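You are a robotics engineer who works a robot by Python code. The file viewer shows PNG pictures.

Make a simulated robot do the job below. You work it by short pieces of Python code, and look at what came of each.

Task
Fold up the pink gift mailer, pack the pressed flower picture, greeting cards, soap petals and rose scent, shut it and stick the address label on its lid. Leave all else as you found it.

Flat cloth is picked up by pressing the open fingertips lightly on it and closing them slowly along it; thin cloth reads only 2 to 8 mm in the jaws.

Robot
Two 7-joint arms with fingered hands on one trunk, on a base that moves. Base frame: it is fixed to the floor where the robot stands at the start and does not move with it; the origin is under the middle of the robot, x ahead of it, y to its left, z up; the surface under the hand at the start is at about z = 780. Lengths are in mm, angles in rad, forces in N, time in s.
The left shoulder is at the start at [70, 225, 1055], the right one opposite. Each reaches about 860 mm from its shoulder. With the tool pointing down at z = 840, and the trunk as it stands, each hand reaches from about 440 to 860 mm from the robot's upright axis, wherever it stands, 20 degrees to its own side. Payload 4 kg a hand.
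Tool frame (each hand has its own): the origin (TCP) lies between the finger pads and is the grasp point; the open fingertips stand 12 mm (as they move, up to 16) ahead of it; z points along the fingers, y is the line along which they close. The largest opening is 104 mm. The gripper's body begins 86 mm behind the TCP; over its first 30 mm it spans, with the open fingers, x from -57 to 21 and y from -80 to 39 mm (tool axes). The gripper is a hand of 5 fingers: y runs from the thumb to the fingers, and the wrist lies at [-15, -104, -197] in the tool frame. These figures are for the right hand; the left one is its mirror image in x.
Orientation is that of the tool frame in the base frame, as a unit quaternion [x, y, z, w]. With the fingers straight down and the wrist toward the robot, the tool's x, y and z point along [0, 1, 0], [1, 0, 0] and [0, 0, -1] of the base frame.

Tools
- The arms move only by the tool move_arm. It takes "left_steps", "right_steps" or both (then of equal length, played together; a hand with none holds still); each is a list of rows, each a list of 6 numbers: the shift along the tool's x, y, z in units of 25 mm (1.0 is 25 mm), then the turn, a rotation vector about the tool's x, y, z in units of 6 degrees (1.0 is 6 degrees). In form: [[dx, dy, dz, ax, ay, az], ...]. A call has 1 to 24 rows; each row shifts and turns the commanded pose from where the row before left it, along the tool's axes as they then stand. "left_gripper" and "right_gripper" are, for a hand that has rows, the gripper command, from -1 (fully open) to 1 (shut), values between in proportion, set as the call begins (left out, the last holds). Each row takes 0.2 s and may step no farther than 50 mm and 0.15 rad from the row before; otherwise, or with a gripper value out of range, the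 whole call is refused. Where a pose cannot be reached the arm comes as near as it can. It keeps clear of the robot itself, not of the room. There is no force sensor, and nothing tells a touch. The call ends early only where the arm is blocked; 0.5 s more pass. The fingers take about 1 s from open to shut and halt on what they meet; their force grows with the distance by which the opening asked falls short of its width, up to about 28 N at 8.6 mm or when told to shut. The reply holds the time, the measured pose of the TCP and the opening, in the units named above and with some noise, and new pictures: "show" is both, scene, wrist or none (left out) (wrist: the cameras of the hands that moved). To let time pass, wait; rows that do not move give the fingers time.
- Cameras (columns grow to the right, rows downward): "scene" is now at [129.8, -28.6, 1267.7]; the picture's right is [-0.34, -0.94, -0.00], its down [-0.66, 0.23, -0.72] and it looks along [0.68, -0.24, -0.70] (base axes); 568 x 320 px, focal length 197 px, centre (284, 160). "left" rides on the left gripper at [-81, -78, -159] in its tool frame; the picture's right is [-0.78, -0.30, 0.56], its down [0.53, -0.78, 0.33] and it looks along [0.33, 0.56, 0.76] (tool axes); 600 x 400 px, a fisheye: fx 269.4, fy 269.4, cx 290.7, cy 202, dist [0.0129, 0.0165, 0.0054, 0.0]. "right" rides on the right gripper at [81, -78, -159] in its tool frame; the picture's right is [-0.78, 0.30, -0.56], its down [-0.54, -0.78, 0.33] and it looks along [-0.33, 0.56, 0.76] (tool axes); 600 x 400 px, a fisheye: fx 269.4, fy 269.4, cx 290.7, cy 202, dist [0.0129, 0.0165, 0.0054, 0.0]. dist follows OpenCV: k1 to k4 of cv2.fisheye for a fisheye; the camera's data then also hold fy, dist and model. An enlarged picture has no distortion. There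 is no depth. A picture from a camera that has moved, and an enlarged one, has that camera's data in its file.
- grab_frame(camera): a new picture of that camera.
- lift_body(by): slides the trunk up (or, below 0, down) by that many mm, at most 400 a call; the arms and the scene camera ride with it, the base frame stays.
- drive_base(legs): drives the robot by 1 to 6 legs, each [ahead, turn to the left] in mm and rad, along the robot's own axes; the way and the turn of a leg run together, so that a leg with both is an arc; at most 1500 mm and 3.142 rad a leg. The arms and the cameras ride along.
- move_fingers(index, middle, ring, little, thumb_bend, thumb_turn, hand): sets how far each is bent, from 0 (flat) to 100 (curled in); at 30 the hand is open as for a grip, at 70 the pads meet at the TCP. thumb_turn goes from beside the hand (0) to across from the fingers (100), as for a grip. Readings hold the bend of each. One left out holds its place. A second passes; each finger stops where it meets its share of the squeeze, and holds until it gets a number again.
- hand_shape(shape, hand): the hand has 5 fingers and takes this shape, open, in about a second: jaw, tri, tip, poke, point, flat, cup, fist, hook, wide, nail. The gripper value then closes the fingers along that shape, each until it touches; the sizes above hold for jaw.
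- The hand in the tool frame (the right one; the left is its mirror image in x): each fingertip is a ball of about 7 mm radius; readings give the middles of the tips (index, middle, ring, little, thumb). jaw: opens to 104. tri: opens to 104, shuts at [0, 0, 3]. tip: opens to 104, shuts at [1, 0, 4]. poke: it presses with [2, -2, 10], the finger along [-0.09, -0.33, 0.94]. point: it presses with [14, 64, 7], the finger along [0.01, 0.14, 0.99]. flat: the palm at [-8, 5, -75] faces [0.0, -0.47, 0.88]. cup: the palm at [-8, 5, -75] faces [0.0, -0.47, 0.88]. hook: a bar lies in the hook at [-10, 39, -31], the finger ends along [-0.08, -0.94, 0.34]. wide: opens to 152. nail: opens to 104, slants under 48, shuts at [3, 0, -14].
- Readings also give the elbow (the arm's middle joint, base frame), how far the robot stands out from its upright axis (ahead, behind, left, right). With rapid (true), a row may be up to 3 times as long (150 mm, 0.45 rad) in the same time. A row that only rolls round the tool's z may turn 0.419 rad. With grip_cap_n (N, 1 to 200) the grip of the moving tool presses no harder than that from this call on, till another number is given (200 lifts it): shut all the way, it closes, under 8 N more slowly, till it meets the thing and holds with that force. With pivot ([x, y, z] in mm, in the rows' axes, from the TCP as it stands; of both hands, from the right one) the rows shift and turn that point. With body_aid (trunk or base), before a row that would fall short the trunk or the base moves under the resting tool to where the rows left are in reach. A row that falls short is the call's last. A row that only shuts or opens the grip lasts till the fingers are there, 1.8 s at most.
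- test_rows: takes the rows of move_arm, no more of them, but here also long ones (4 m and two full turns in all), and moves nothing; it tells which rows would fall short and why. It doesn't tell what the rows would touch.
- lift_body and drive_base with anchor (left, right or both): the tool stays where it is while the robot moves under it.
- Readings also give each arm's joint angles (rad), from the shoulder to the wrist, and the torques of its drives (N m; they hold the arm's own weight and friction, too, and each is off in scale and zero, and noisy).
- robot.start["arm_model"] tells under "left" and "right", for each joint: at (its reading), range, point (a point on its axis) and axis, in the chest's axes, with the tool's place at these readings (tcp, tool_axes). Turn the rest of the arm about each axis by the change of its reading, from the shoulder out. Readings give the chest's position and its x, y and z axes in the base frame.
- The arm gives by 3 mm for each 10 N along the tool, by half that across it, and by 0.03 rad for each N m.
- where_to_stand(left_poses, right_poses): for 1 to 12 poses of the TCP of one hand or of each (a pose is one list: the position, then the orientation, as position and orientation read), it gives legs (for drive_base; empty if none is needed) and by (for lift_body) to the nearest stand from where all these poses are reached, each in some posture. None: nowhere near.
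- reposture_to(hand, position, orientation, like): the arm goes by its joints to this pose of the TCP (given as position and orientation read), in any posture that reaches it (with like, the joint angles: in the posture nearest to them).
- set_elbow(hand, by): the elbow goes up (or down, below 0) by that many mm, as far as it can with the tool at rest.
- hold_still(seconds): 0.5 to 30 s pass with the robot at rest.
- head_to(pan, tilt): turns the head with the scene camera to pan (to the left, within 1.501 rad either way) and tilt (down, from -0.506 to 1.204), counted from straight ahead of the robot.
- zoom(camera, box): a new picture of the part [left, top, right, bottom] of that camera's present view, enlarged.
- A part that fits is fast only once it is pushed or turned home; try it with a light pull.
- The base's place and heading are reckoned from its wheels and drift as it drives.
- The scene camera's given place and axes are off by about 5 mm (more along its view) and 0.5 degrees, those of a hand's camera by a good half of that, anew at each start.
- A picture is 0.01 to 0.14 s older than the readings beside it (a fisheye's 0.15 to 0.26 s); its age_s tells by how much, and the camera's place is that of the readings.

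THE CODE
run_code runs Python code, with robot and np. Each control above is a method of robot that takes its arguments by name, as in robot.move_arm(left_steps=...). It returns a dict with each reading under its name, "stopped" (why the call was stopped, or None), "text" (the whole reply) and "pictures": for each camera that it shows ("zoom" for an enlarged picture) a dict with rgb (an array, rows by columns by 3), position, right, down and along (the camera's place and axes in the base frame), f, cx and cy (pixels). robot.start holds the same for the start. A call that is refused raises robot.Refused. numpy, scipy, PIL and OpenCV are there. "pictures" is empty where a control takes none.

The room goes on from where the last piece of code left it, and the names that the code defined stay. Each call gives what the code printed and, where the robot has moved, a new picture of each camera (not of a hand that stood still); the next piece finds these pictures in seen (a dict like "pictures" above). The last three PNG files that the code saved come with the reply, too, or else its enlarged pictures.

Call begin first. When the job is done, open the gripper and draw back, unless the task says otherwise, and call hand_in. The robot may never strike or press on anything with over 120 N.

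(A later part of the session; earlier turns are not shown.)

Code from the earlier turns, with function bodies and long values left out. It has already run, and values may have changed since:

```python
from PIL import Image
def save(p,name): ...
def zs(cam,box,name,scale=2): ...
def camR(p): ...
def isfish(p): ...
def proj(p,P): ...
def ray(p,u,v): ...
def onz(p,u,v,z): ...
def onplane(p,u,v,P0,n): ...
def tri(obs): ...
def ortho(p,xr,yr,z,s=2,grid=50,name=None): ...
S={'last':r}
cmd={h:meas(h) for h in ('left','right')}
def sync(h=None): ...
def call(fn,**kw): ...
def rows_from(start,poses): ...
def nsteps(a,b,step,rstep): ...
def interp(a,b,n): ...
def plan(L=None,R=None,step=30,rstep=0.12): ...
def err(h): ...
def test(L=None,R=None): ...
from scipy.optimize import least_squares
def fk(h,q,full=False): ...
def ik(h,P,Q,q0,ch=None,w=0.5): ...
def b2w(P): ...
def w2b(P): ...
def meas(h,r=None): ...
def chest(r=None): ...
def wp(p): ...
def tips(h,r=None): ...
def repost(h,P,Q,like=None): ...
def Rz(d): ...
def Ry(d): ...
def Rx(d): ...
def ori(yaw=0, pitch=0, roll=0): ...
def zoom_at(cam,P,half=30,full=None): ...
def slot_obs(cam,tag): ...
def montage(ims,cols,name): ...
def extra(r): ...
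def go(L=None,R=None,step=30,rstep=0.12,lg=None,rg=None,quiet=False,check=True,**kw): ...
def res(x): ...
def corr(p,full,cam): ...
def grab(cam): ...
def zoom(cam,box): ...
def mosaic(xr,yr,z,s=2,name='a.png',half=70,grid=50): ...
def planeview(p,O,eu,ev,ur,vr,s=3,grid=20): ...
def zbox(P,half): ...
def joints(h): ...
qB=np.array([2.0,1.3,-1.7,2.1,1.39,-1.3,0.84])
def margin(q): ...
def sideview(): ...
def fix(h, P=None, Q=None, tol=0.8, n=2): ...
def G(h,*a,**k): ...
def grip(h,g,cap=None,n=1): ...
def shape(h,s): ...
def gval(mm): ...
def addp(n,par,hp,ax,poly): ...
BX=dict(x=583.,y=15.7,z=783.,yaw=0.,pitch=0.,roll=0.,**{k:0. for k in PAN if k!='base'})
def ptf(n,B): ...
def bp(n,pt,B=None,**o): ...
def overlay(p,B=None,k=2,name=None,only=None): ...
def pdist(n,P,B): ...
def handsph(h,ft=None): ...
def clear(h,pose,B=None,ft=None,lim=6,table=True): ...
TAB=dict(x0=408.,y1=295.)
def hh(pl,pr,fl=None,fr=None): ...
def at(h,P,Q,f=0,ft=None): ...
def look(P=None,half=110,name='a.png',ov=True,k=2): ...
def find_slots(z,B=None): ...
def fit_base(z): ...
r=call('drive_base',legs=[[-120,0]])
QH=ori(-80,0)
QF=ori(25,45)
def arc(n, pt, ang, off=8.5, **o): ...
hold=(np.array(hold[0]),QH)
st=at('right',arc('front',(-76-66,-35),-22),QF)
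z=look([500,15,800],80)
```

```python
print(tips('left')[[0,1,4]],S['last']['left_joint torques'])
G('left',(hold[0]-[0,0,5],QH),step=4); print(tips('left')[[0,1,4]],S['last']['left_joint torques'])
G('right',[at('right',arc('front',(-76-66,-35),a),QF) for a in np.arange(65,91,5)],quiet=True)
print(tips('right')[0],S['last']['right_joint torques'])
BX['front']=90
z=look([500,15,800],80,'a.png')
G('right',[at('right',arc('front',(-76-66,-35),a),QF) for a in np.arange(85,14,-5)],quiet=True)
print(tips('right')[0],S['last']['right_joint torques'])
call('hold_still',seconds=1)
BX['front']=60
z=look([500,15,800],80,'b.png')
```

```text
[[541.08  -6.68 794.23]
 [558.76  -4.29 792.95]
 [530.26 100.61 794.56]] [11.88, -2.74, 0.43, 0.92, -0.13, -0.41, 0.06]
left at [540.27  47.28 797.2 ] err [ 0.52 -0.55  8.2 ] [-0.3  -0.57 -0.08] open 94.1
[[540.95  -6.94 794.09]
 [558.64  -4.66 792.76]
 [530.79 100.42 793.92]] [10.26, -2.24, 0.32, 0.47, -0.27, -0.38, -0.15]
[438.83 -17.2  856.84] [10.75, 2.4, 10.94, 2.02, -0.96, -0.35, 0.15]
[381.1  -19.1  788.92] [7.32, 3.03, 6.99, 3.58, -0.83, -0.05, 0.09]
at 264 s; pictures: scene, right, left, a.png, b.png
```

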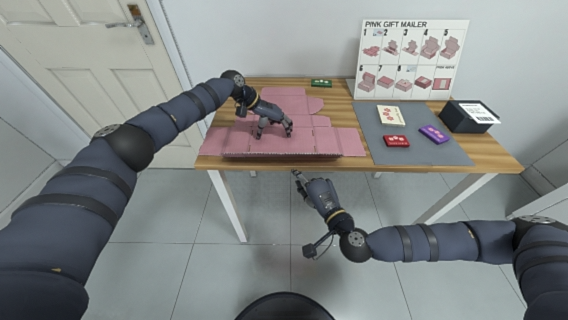

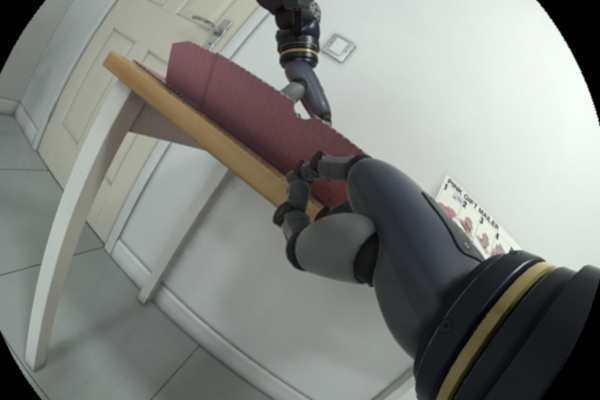

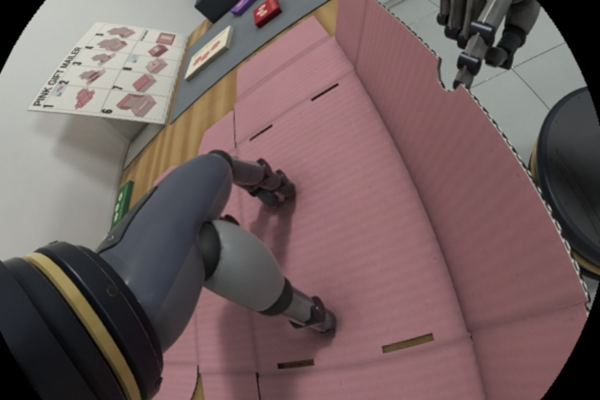

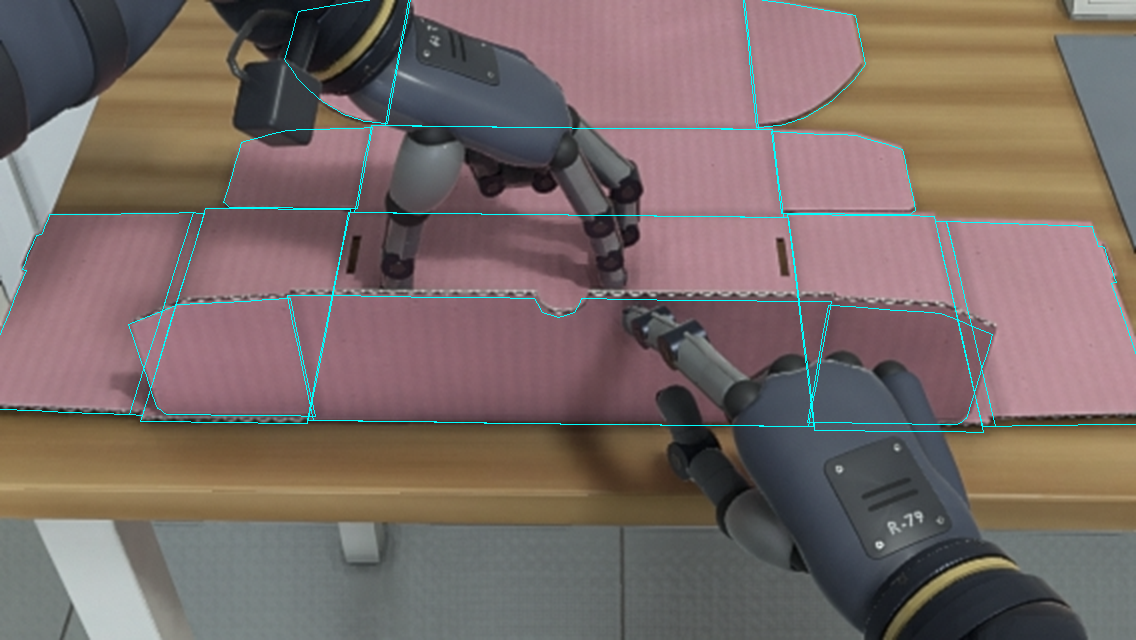

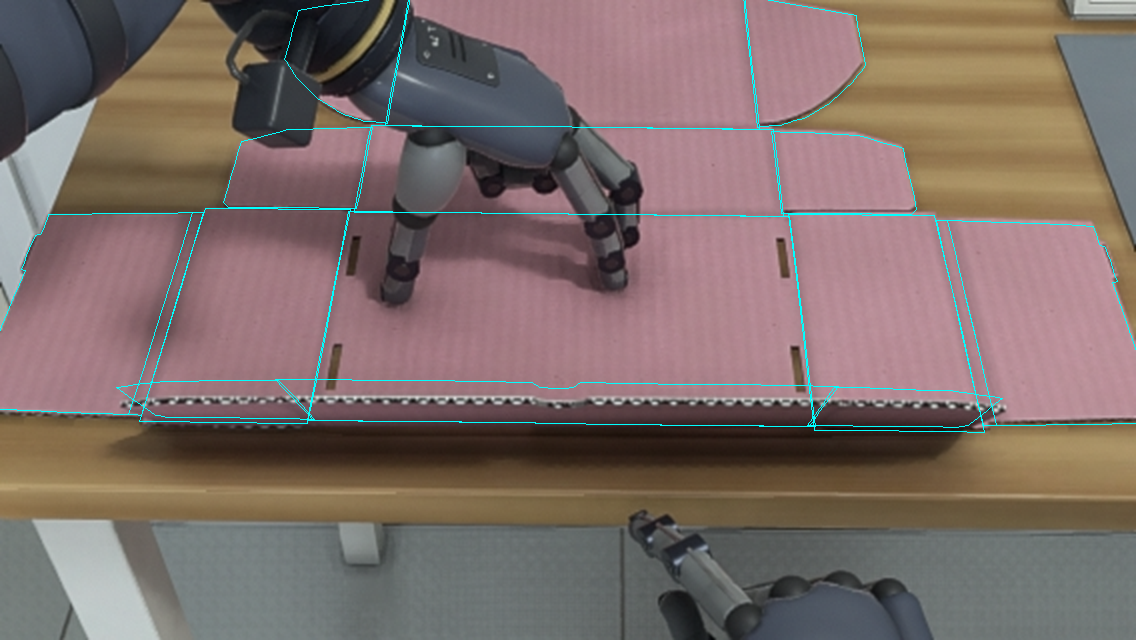

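```python
def fit(obs,free,k=2,apply=True):
    # obs: (picture, panel, flat point, (u,v) in the k-times picture)
    def f(v):
        B=dict(BX,**dict(zip(free,v)))
        return np.concatenate([(proj(p,bp(n,pt,B))+0.5)*(o[0] if o else k)-np.array(uv) for p,n,pt,uv,*o in obs])
    s_=least_squares(f,[BX[n] for n in free]); d=dict(zip(free,[round(float(x),1) for x in s_.x])); print(d,'res',s_.fun.round(0))
    if apply: BX.update(d)
    return d
fit([(z,'front',(-155,-30,-0.75),(620,403))],['front'])
print(clear('left',meas('left'),dict(BX,front=130),lim=20))
G('right',[at('right',arc('front',(-76-64,-35),a),QF) for a in np.arange(20,127.1,5.35)],quiet=True)
call('hold_still',seconds=1)
print(tips('right')[0],S['last']['right_joint torques'])
BX['front']=127
z=look([500,15,800],80,'a.png')
G('right',[at('right',arc('front',(-76-64,-35),a),QF) for a in np.arange(120,49,-7)],quiet=True)
call('hold_still',seconds=2)
BX['front']=90
z=look([500,15,800],80,'b.png')
```

```text
{'front': 54.6} res [9. 0.]
{'base:th': -1.0, 'base:f0': 0.8, 'base:f1': -0.3, 'front:th': 13.7, 'table:th': 0.5}
[479.9  -18.41 843.97] [8.96, 4.24, 7.89, 1.17, -0.31, -0.44, 0.05]
at 274 s; pictures: scene, right, a.png, b.png
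```

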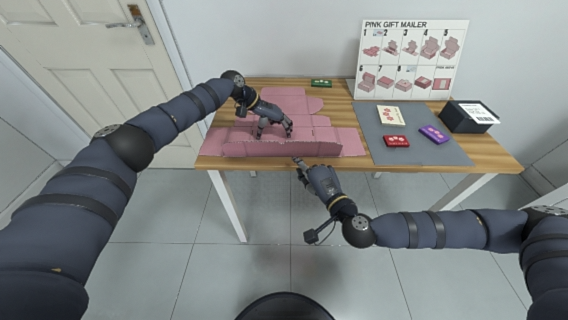

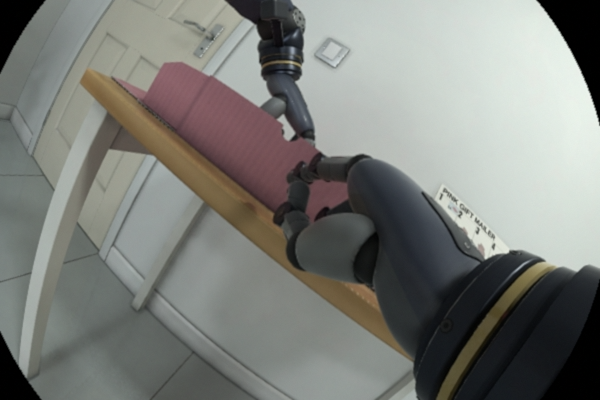

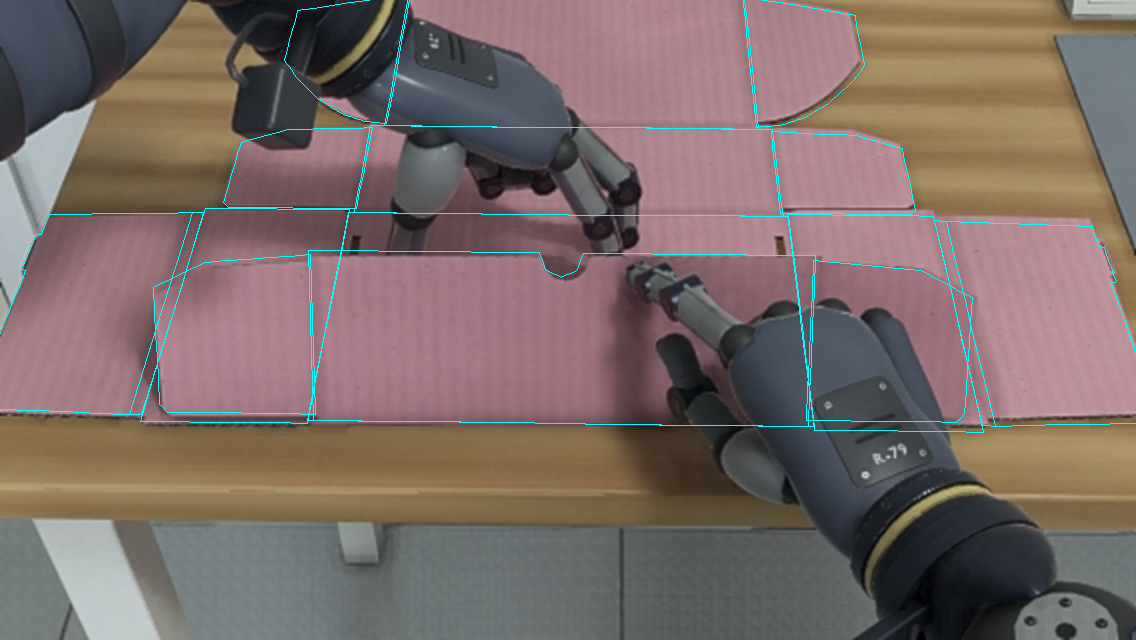

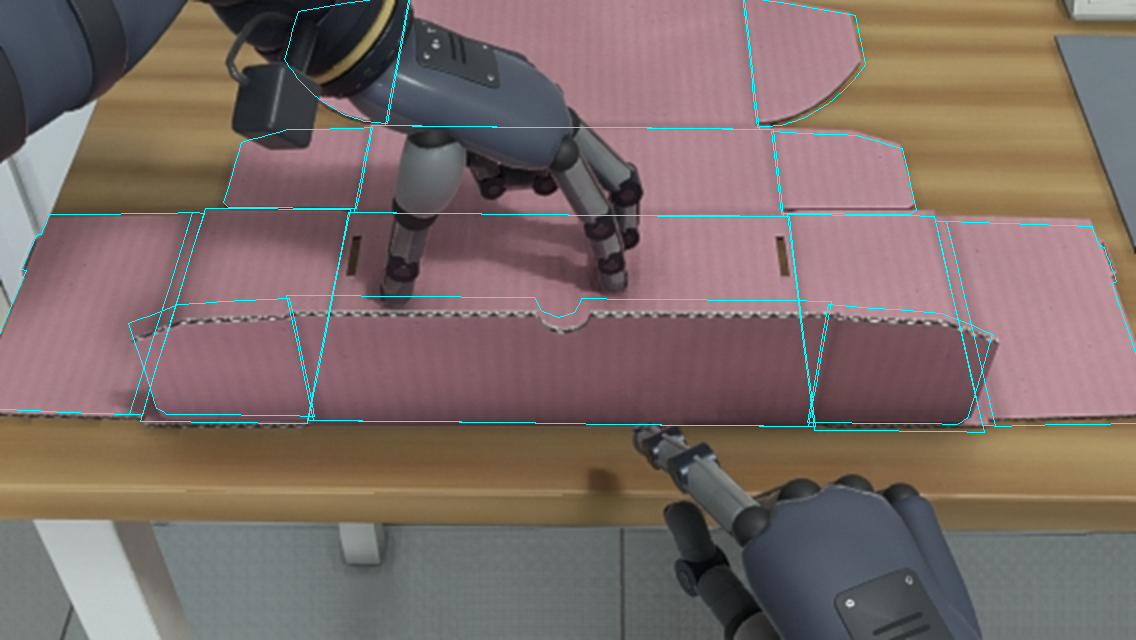

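```python
call('hold_still',seconds=15)
z=look([500,15,800],80,'a.png')
G('right',[at('right',arc('front',(-76-62,-35),a),QF) for a in np.linspace(60,135,13)],quiet=True)
call('hold_still',seconds=1)
G('right',[at('right',arc('front',(-76-62,-35),a),QF) for a in np.linspace(128,50,12)],quiet=True)
call('hold_still',seconds=2)
z=zbox([500,15,800],80); BX['yaw']+=0.3; overlay(z,name='b.png');
```

```text
at 298 s; pictures: scene, right, a.png, b.png
```

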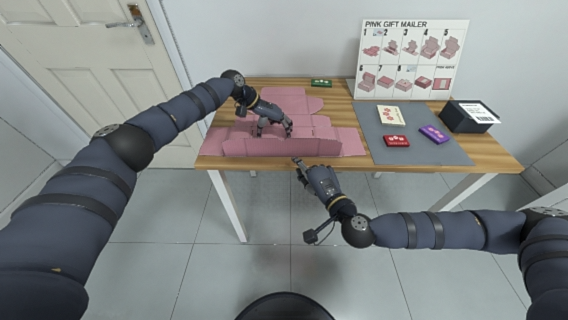

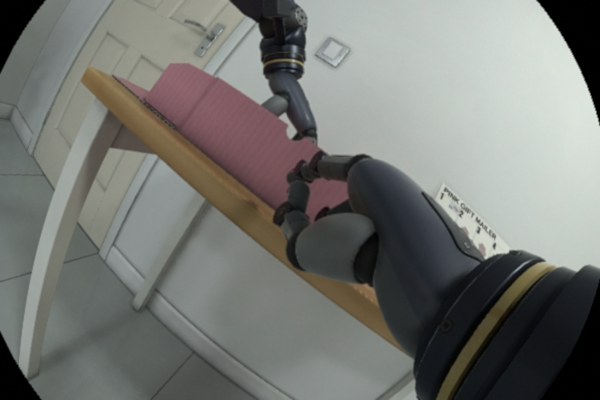

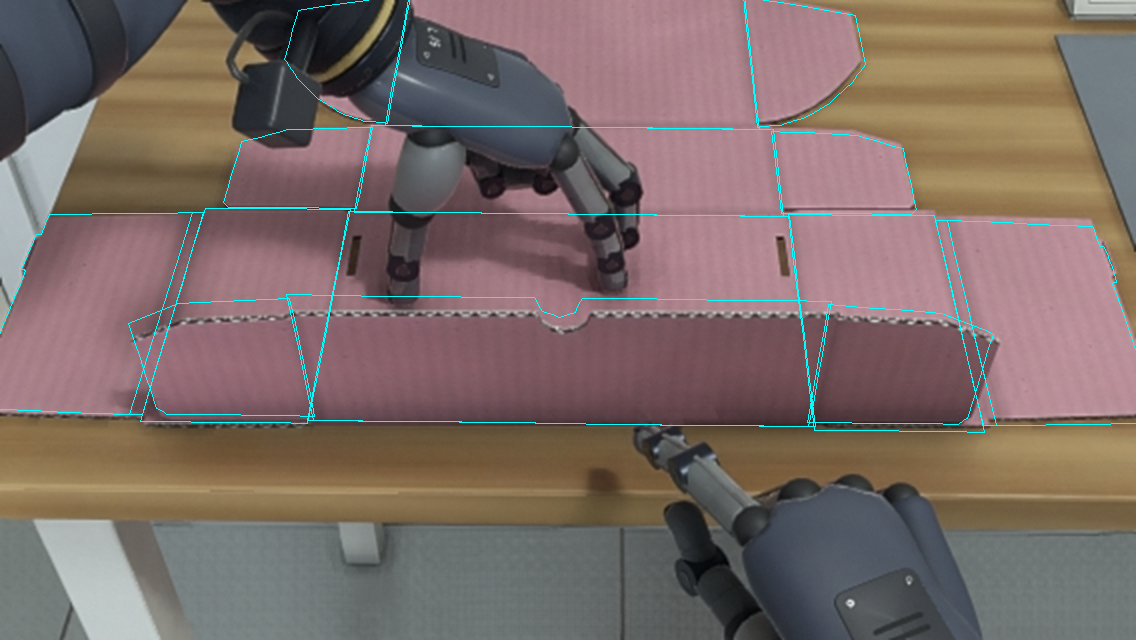

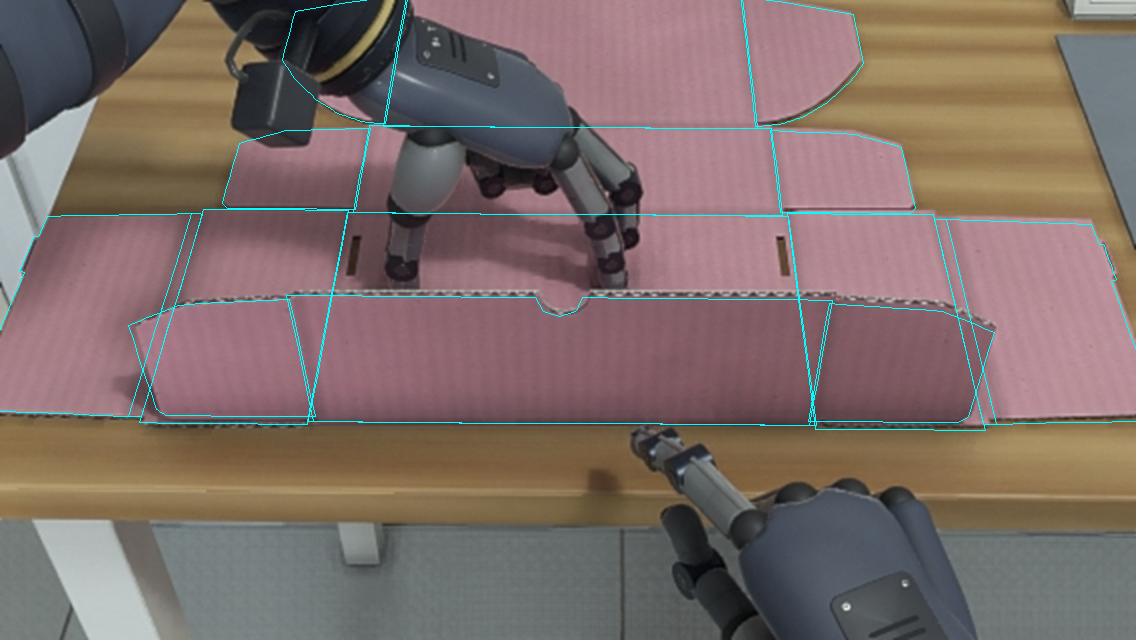

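```python
BX['front']=91
G('right',[(cmd['right'][0]+[-20,-30,60],QF),([420,-250,900],ori(25,20)),([520,-250,880],ori(75,0))])
shape('right','nail'); grip('right',gval(36)); call('hold_still',seconds=1)
print(S['last']['right_fingertips'])
p,Q=meas('right'); M=Q.as_matrix()
z=zbox(p-20*M[:,2],24); Image.fromarray(z['rgb']).resize((1136,640),Image.LANCZOS).save('a.png')
z=zoom_at('right',p-10*M[:,2],50); save(z,'b.png')
z=zoom_at('left',p-10*M[:,2],35); 
if z is not None: save(z,'c.png')
```

```text
right at [ 518.89 -250.18  880.  ] err [-1.11 -0.18  0.  ] [0.1  0.24 0.16] open 96.1
right opening 35.8 {}
[[1.1, 26.6, -13.7], [-9.2, -4.7, -47.2], [-25.4, -6.6, -55.4], [-36.6, -8.1, -61.1], [1.1, -26.7, -14.4]]
at 306 s; pictures: scene, right, a.png, b.png
```

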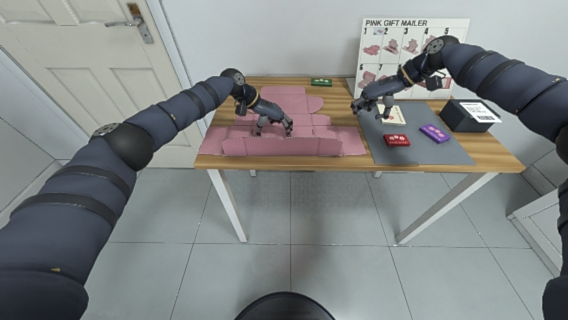

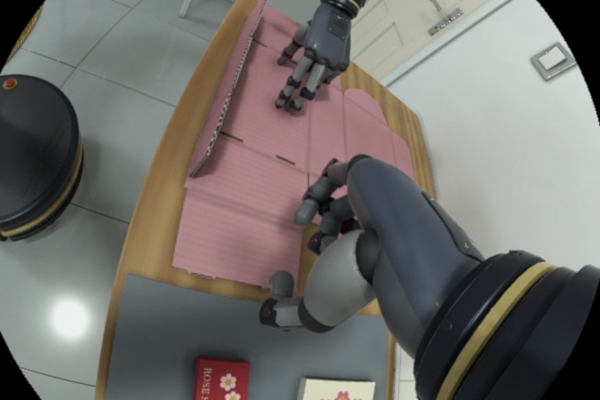

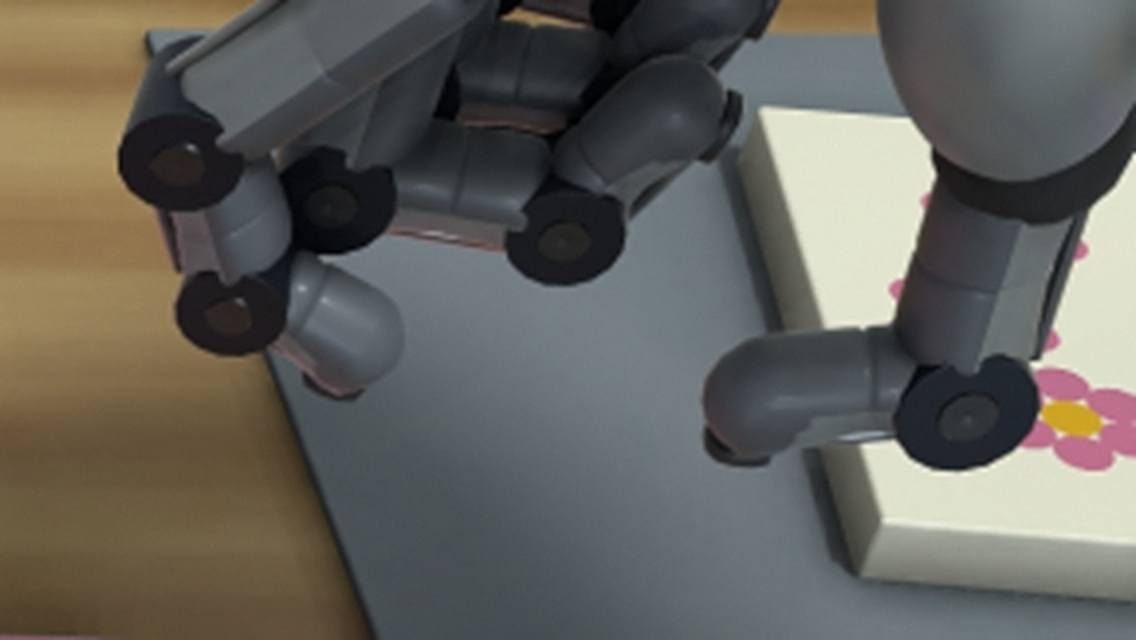

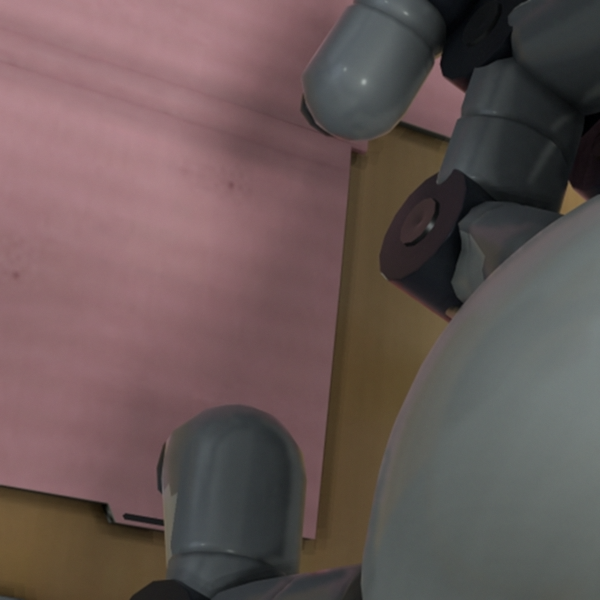

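```python
call('move_fingers',hand='right',thumb_bend=25,thumb_turn=60); call('hold_still',seconds=1); print(S['last']['right_fingertips'])
QN=ori(0,-5)
G('right',at('right',[615,-225,830],QN)); fix('right')
G('right',at('right',[615,-225,796],QN),step=10); fix('right'); pr=cmd['right'][0].copy()
for dz in (2,4,6,8):
    r=G('right',(pr-[0,0,dz],QN),quiet=True); print(dz,tips('right')[0],r['right_joint torques'])
for dx in (8,14,20,26):
    r=G('right',(pr-[dx,0,8],QN),quiet=True,step=3); print(dx,tips('right')[0],r['right_joint torques'])
z=zoom_at('right',tips('right')[0],45); save(z,'a.png')
z=zbox(tips('right')[0],30); Image.fromarray(z['rgb']).resize((1136,640),Image.LANCZOS).save('b.png')
```

```text
[[1.1, 26.6, -13.7], [-9.2, -4.7, -47.2], [-25.4, -6.6, -55.4], [-36.6, -8.1, -61.1], [15.3, -46.5, -0.2]]
right at [ 587.51 -228.74  820.  ] err [ 0.2  -2.64  1.33] [ 0.08 -0.26  0.2 ] open 80.1
right at [ 588.68 -223.51  784.8 ] err [1.37 2.59 0.13] [-0.05 -0.2  -0.47] open 88.5
2 [ 617.71 -225.33  792.75] [15.51, -0.65, 7.73, -2.03, -0.33, 0.62, 0.1]
4 [ 619.43 -224.55  790.  ] [16.27, -0.48, 7.87, -1.75, -0.34, 0.58, 0.12]
6 [ 617.35 -223.82  788.39] [15.3, -1.92, 8.1, -2.38, -0.21, 0.57, -0.03]
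8 [ 618.13 -225.04  787.87] [14.62, -1.21, 7.09, -1.62, -0.28, 0.51, 0.08]
8 [ 610.13 -225.54  786.16] [15.21, -0.81, 7.26, -1.61, -0.24, 0.3, 0.06]
14 [ 607.12 -223.22  786.8 ] [14.42, -1.53, 7.34, -1.34, -0.06, 0.18, -0.03]
20 [ 602.18 -223.62  786.71] [13.74, -1.18, 6.65, -0.57, -0.01, 0.09, 0.05]
26 [ 594.1  -223.98  786.42] [13.52, -1.18, 6.58, -0.66, -0.07, 0.08, 0.04]
at 321 s; pictures: scene, right, a.png, b.png
```

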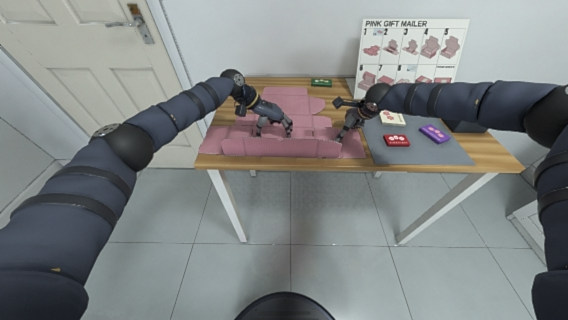

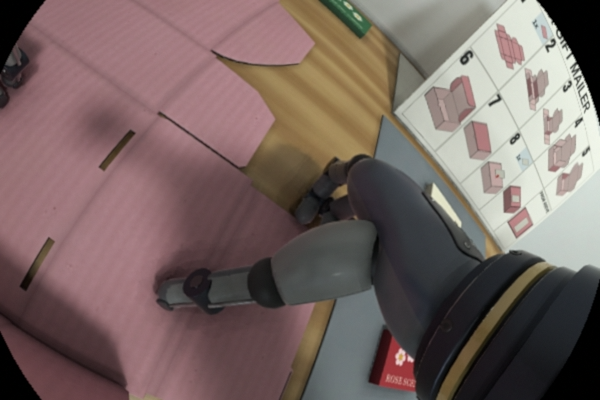

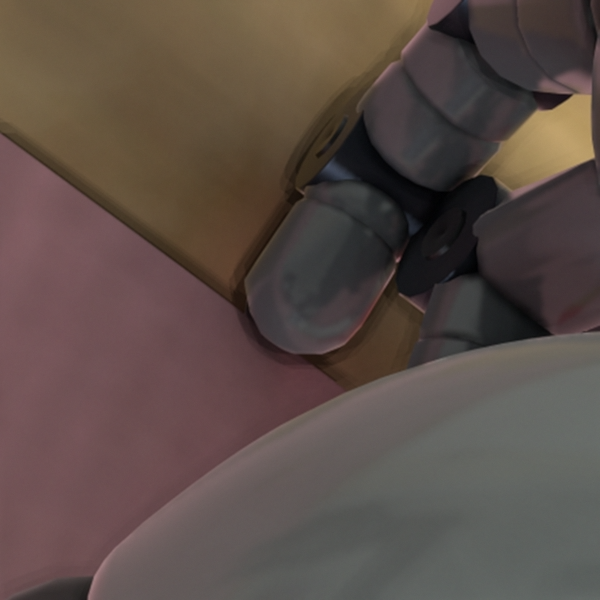

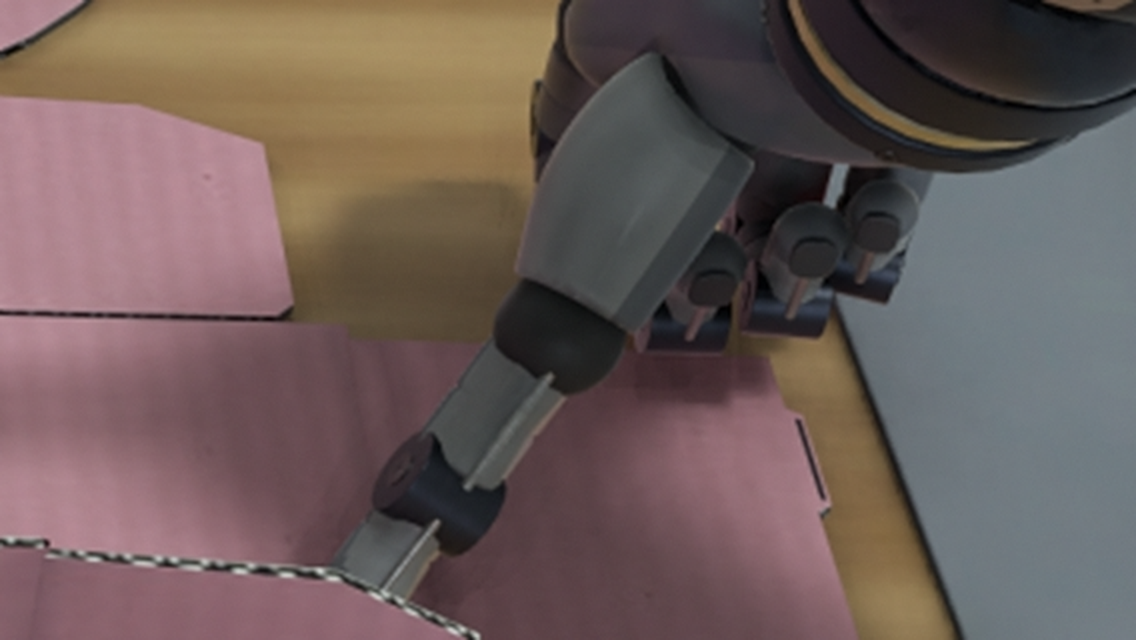

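```python
G('right',[(pr-[20,0,0],QN),(pr-[20,0,-110],QN)],step=15)
G('left',(hold[0]+[0,0,110],QH),step=15)
go(L=([480,270,930],ori(-20)),R=([480,-270,930],ori(20)))
z=look([560,15,800],95)
```

```text
right at [ 572.47 -226.7   891.9 ] err [ 5.16 -0.6  -2.77] [-0.14  0.28 -0.21] open 91.2
left at [539.27  49.02 904.7 ] err [-0.48  1.2   0.7 ] [-0.04 -0.25 -0.3 ] open 92.6
left at [478.92 271.01 929.2 ] err [-1.08  1.01 -0.8 ] [-0.14 -0.49 -0.14] open 92.9
right at [ 483.9  -271.17  929.4 ] err [ 3.9  -1.17 -0.6 ] [ 0.03  0.36 -0.24] open 91.2
at 329 s; pictures: scene, right, left, a.png
```

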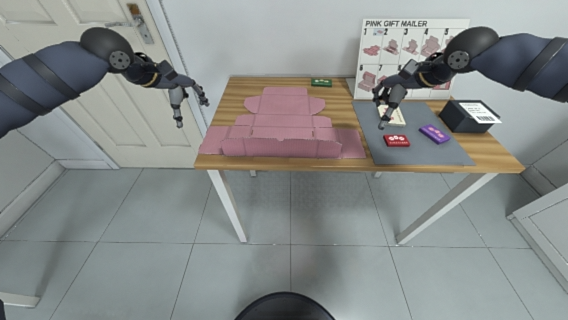

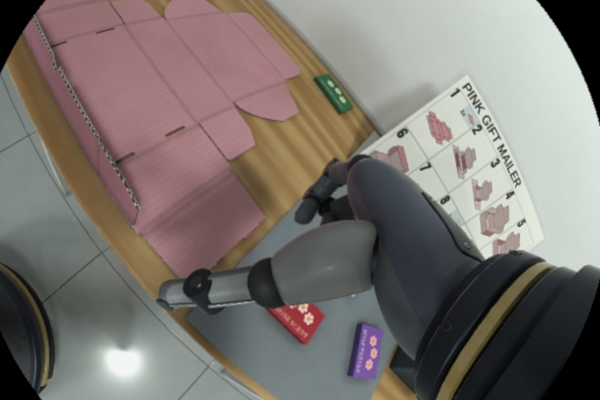

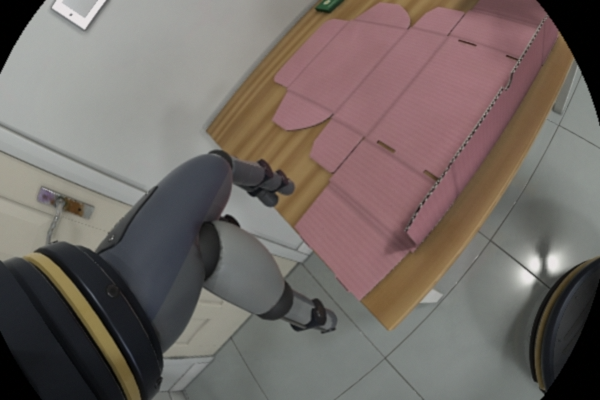

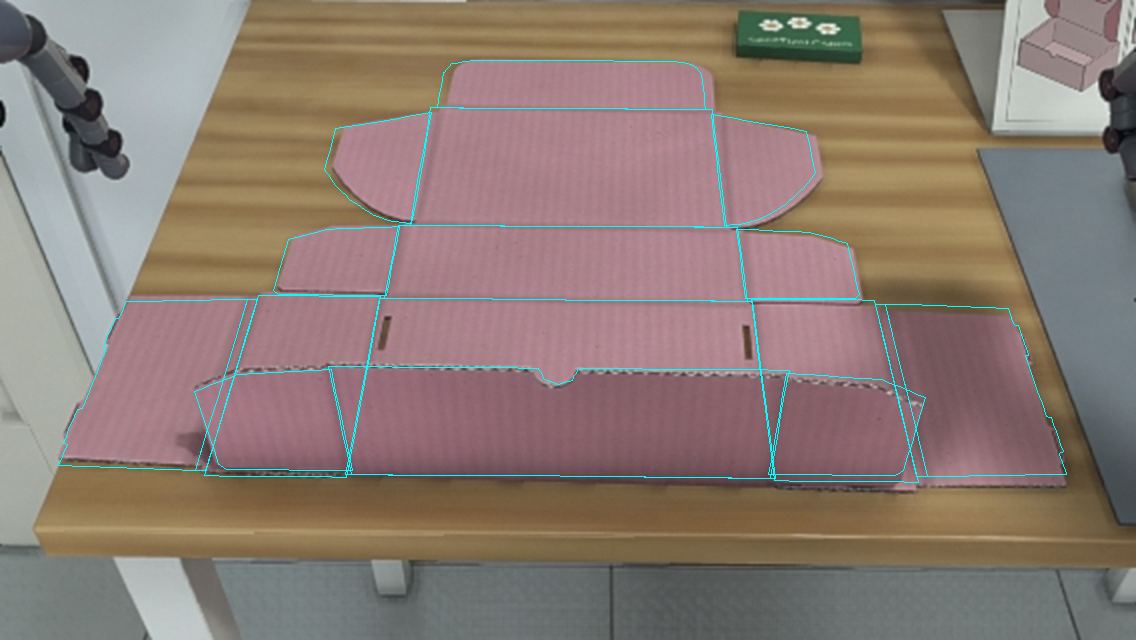

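```python
fit_base(z)
shape('right','tri')
Pw=bp('front',(-76-52,-30,-0.75)); Qw=ori(BX['yaw']); print(Pw)
G('right',(Pw+[0,0,70],Qw),g=gval(40)); fix('right')
G('right',(Pw+[0,0,3],Qw),step=12); fix('right')
grip('right',gval(14)); print(tips('right')[[0,1,4]])
grip('right',1,cap=20); print(tips('right')[[0,1,4]])
z=look([560,15,800],95)
```

```text
base [524.07  18.49  -1.48] 2 slots, res 0.1
[447.48  -9.55 835.01]
right at [450.98 -10.55 903.6 ] err [ 3.5  -1.   -1.41] [ 0.06  0.51 -0.04] open 40.8
right at [446.59 -10.76 838.  ] err [-0.89 -1.21 -0.01] [ 0.   -0.   -0.04] open 40.8
right opening 16.5 {}
[[461.86  -0.96 831.19]
 [462.82 -17.79 834.13]
 [435.27  -8.05 834.99]]
right opening 0.5 {}
[[455.56  -0.89 832.78]
 [455.01 -17.98 833.63]
 [442.55  -8.74 834.8 ]]
at 338 s; pictures: scene, right, a.png
```

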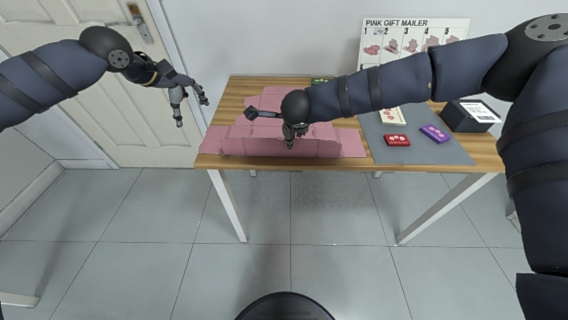

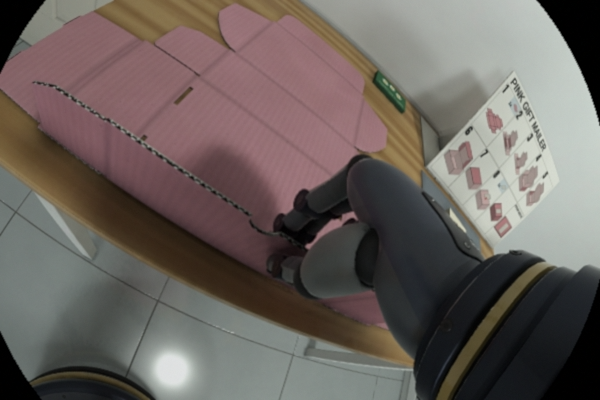

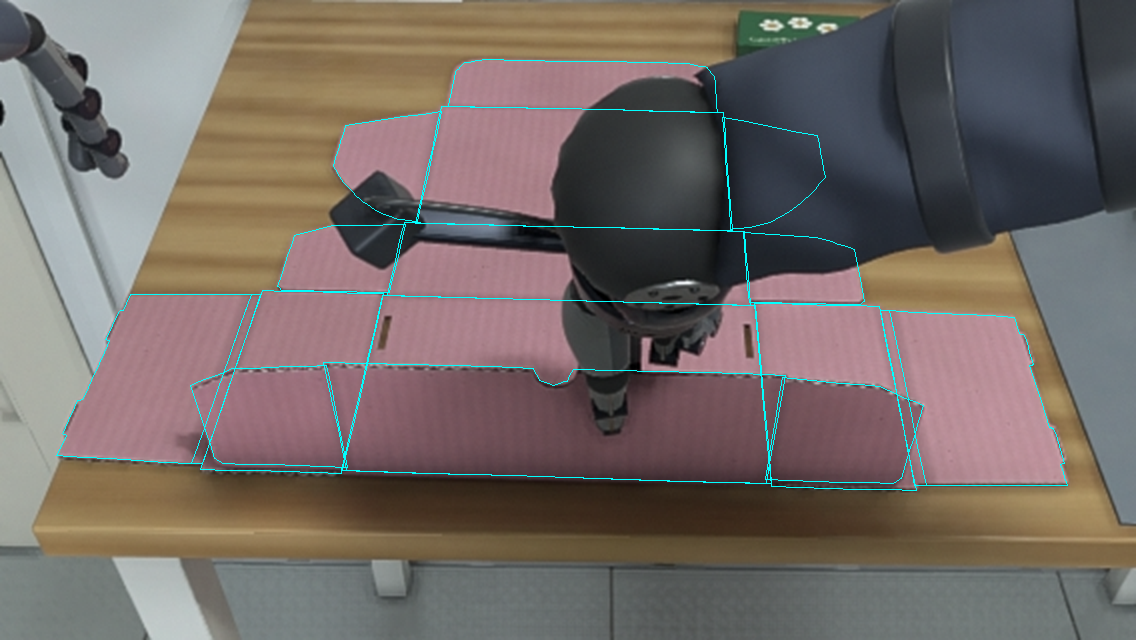

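```python
G('left',([480,400,930],ori(-20)))
def carry(h,x,y,yaw,dz=0,n=None,**k):
    p0,Q0=cmd[h]; c0=np.array([BX['x'],BX['y'],0]); c1=np.array([x,y,0.]); dy=yaw-BX['yaw']
    n=n or int(max(np.linalg.norm(c1-c0)/8,abs(dy)/1.5,2)); P=[]
    for t in np.linspace(0,1,n+1)[1:]:
        Rr=Rz(dy*t); P.append((c0+(c1-c0)*t+Rr.apply(p0-c0)+[0,0,dz*min(1,3*t,3*(1-t))],Rr*Q0))
    G(h,P,**k); BX.update(x=x,y=y,yaw=yaw)
carry('right',530,92,20,dz=2)
z=look([560,100,800],105)
```

```text
left at [477.8  401.05 929.8 ] err [-2.2   1.05 -0.2 ] [-0.23 -0.41 -0.29] open 92.9
right at [471.23  38.79 837.6 ] err [ 2.24  0.92 -0.41] [-0.09 -0.21 -0.07] open 0.0
at 343 s; pictures: scene, right, left, a.png
```

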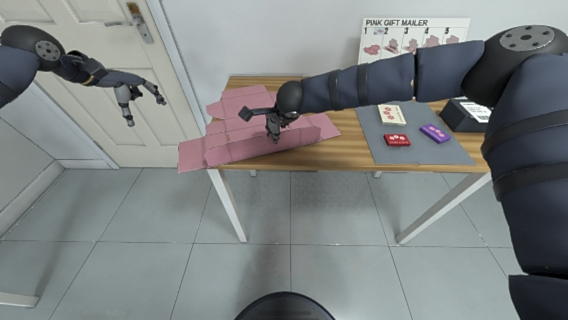

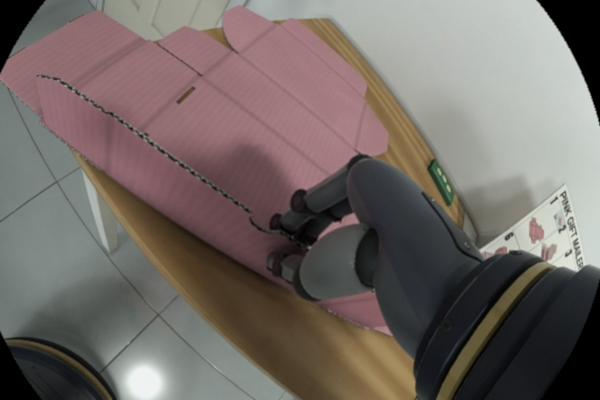

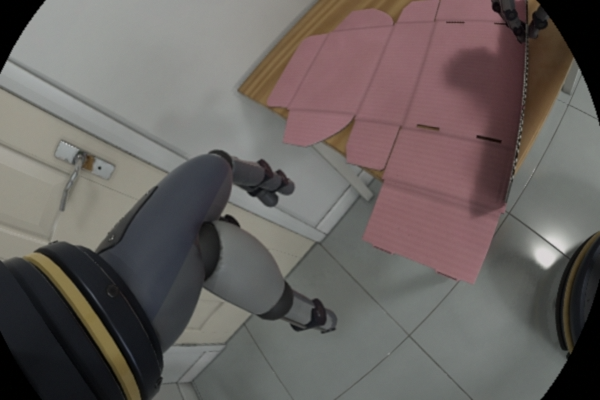

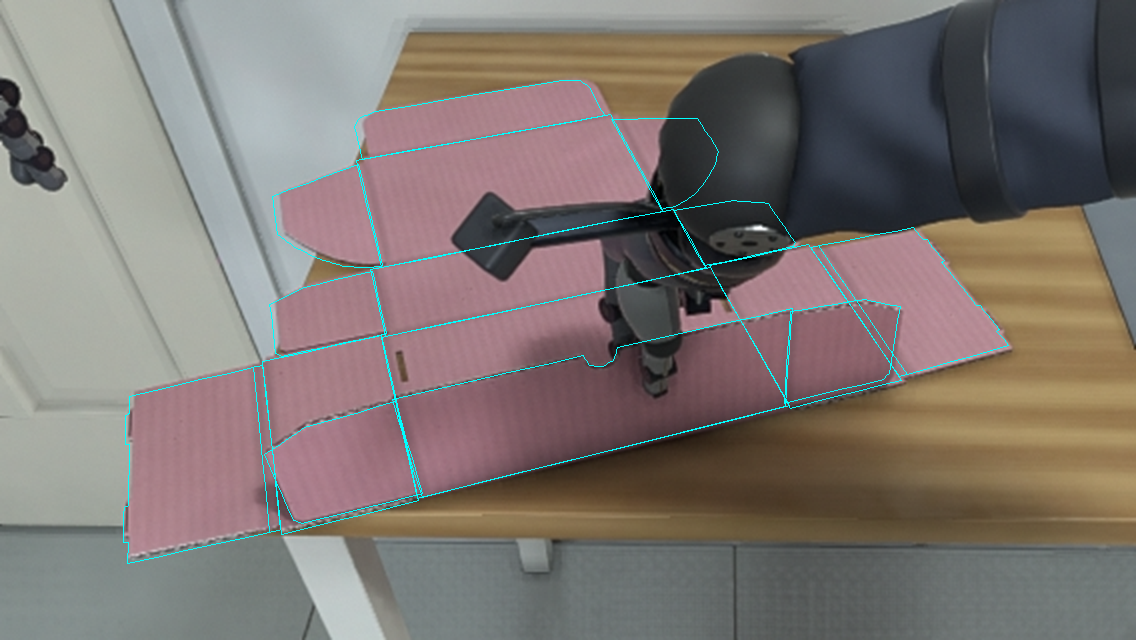

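```python
grip('right',gval(40)); G('right',(cmd['right'][0]+[0,0,90],cmd['right'][1]),step=15)
G('right',([470,-200,930],ori(30)))
z=zbox([560,100,800],105); fit_base(z)
shape('left','point'); call('move_fingers',hand='left',index=5); call('hold_still',seconds=1); print(S['last']['left_fingertips'],S['last']['left_bend'])
def bori(yaw=0,pitch=0,roll=0): return ori(BX['yaw']+yaw,pitch,roll)
def duarc(a,el=None):
    el=min(a/2,20) if el is None else el
    return bp('duL',(243,150,-8.5),back=a,lid=max(el,0),duL=max(el,0)*0.7)
for rx in (0,60,120):
    ch=(np.array([rx,0,1055.]),np.eye(3)); print('robot',rx)
    for a in (-6,0,20,40,60,80,100,120):
        ps=at('left',duarc(a),bori(-90,10)); q,e=ik('left',*ps,qB,ch)
        print(a,ps[0],q,round(e,1),clear('left',ps,dict(BX,back=max(a,0),lid=max(min(a/2,20),0),duL=max(min(a/2,20),0)*.7),lim=8) if rx==0 else '')
    ps=(bp('base',(-10,-10,10.5)),bori(70)); print('hold',ik('right',*ps,qB,ch))
```

```text
right opening 38.4 {}
right at [469.39  39.73 928.7 ] err [0.4  1.86 0.69] [-0.09 -0.21 -0.07] open 38.4
right at [ 469.3  -198.73  928.5 ] err [-0.7   1.27 -1.5 ] [ 0.19 -0.54 -0.19] open 38.4
base [528.23  93.36  22.15] 2 slots, res 0.1
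[[-11.3, 90.9, -19.6], [8.3, -7.0, -58.7], [25.1, -10.0, -60.7], [36.6, -8.9, -65.0], [-18.6, 31.4, -26.0]] [5.0, 100.0, 99.0, 99.0, 100.0, 87.0]
robot 0
-6 [673.08 407.24 722.  ] [ 1.27  0.55 -1.18  0.13  2.13 -1.4  -1.78] 16.4 {'duL:f0': -6.7}
0 [674.75 407.92 739.41] [ 1.3   0.55 -1.17  0.13  2.1  -1.42 -1.76] 15.0 {'duL:f0': -6.4}
20 [660.54 402.9  816.38] [ 1.37  0.67 -1.13  0.36  2.04 -1.51 -1.56] 0.0 {'duL:f0': -6.8}
40 [614.52 384.23 876.26] [ 1.39  0.97 -1.23  0.97  2.15 -1.38 -1.25] 0.0 {'duL:f0': -7.5}
60 [568.15 365.36 903.51] [ 1.47  1.15 -1.34  1.29  2.22 -1.29 -1.12] 0.0 {'duL:f0': -1.0}
80 [515.94 344.11 911.98] [ 1.59  1.31 -1.49  1.57  2.25 -1.18 -1.02] 0.0 {'duL:f0': -0.5}
100 [464.2  323.05 900.67] [ 1.72  1.44 -1.67  1.82  2.25 -1.08 -0.96] 0.0 {'duL:f0': -0.5}
120 [419.16 304.71 870.93] [ 1.82  1.56 -1.85  2.01  2.19 -0.97 -0.94] 0.0 {'duL:f0': -0.5}
hold (array([ 1.38,  0.27, -1.49,  1.39,  1.73, -1.01, -0.59]), np.float64(0.005347582461093621))
robot 60
-6 [673.08 407.24 722.  ] [ 1.1   0.85 -1.12  0.69  2.14 -1.31 -1.57] 0.0 
0 [674.75 407.92 739.41] [ 1.13  0.86 -1.13  0.72  2.14 -1.33 -1.54] 0.0 
20 [660.54 402.9  816.38] [ 1.26  1.01 -1.22  0.96  2.19 -1.32 -1.37] 0.0 
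40 [614.52 384.23 876.26] [ 1.43  1.2  -1.38  1.3   2.26 -1.26 -1.2 ] 0.0 
60 [568.15 365.36 903.51] [ 1.6   1.34 -1.53  1.55  2.28 -1.2  -1.09] 0.0 
80 [515.94 344.11 911.98] [ 1.79  1.48 -1.7   1.79  2.27 -1.14 -1.  ] 0.0 
100 [464.2  323.05 900.67] [ 1.95  1.62 -1.87  2.01  2.21 -1.1  -0.92] 0.0 
120 [419.16 304.71 870.93] [ 2.07  1.76 -2.03  2.19  2.11 -1.06 -0.88] 0.0 
hold (array([ 1.42,  0.35, -1.57,  1.65,  1.65, -0.92, -0.38]), np.float64(0.0043276310677384236))
robot 120
-6 [673.08 407.24 722.  ] [ 1.04  1.1  -1.25  1.09  2.29 -1.14 -1.51] 0.0 
0 [674.75 407.92 739.41] [ 1.08  1.12 -1.27  1.11  2.29 -1.16 -1.48] 0.0 
20 [660.54 402.9  816.38] [ 1.31  1.23 -1.41  1.29  2.31 -1.18 -1.34] 0.0 
40 [614.52 384.23 876.26] [ 1.6   1.39 -1.61  1.55  2.32 -1.17 -1.19] 0.0 
60 [568.15 365.36 903.51] [ 1.82  1.52 -1.75  1.77  2.29 -1.17 -1.06] 0.0 
80 [515.94 344.11 911.98] [ 2.03  1.67 -1.89  1.98  2.23 -1.19 -0.94] 0.0 
100 [464.2  323.05 900.67] [ 2.17  1.84 -1.99  2.18  2.14 -1.22 -0.85] 0.0 
120 [419.16 304.71 870.93] [ 2.21  2.01 -2.06  2.34  2.04 -1.24 -0.83] 0.0 
hold (array([ 1.47,  0.38, -1.66,  1.88,  1.53, -0.83, -0.14]), np.float64(0.0034317555567320284))
at 352 s; pictures: scene, right, left, 526_zoom.png
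```

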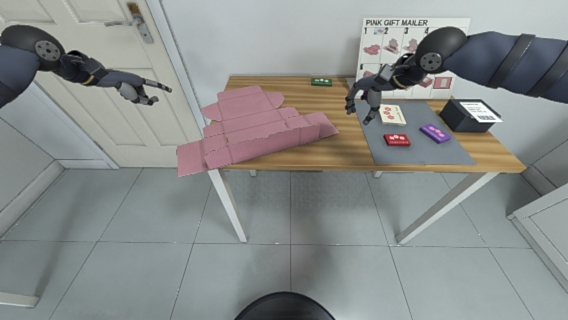

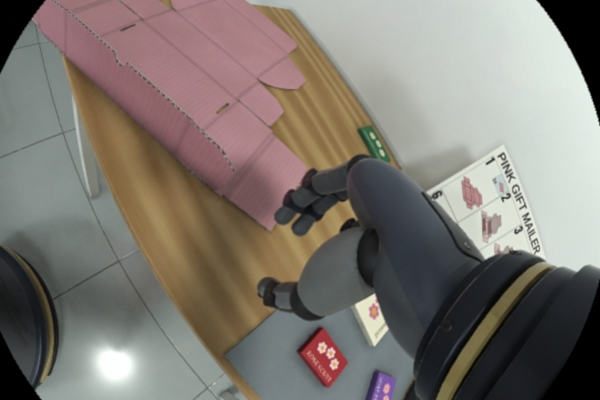

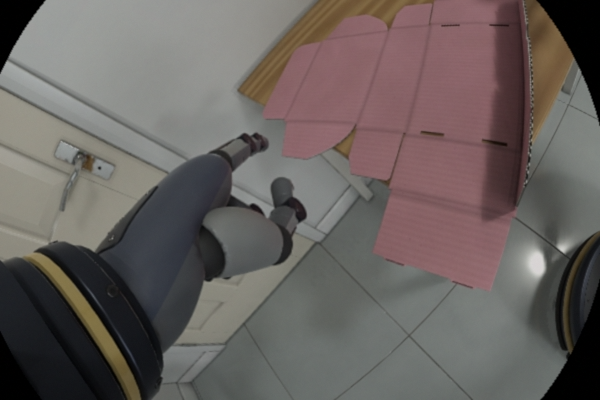

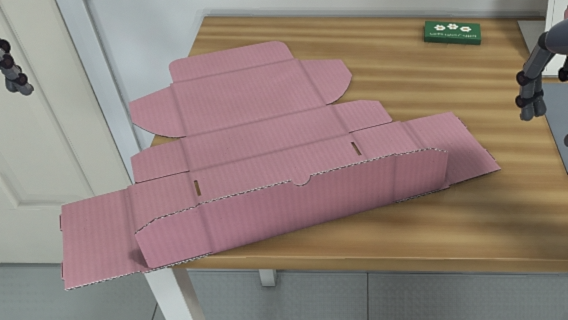

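```python
r=call('drive_base',legs=[[180,0]]); sync(); print(chest()[0])
call('head_to',pan=0.25,tilt=0.9)
z=zbox([560,100,800],135); fit_base(z); overlay(z,name='a.png')
hold=(bp('base',(-8,-5,10.7)),bori(65))
G('right',(hold[0]+[0,0,110],hold[1]),g=-0.6); fix('right')
print(clear('right',hold,lim=15))
for a in (60,70,80): print(a,clear('right',hold,dict(BX,back=a,lid=20,duR=0),lim=25))
```

```text
[  63.28    2.74 1055.6 ]
base [528.48  93.43  22.13] 2 slots, res 0.1
right at [523.09  82.32 901.7 ] err [ 0.14 -3.46 -2.  ] [ 0.09  0.13 -0.  ] open 82.3
{'base:th': -0.1, 'base:f0': -0.8, 'base:f1': -1.6, 'table:f1': -0.1}
60 {'base:th': -0.1, 'base:f0': -0.8, 'base:f1': -1.6, 'table:f1': -0.1}
70 {'base:th': -0.1, 'base:f0': -0.8, 'base:f1': -1.6, 'table:f1': -0.1}
80 {'base:th': -0.1, 'base:f0': -0.8, 'base:f1': -1.6, 'table:f1': -0.1}
at 359 s; pictures: scene, right, left, a.png
```

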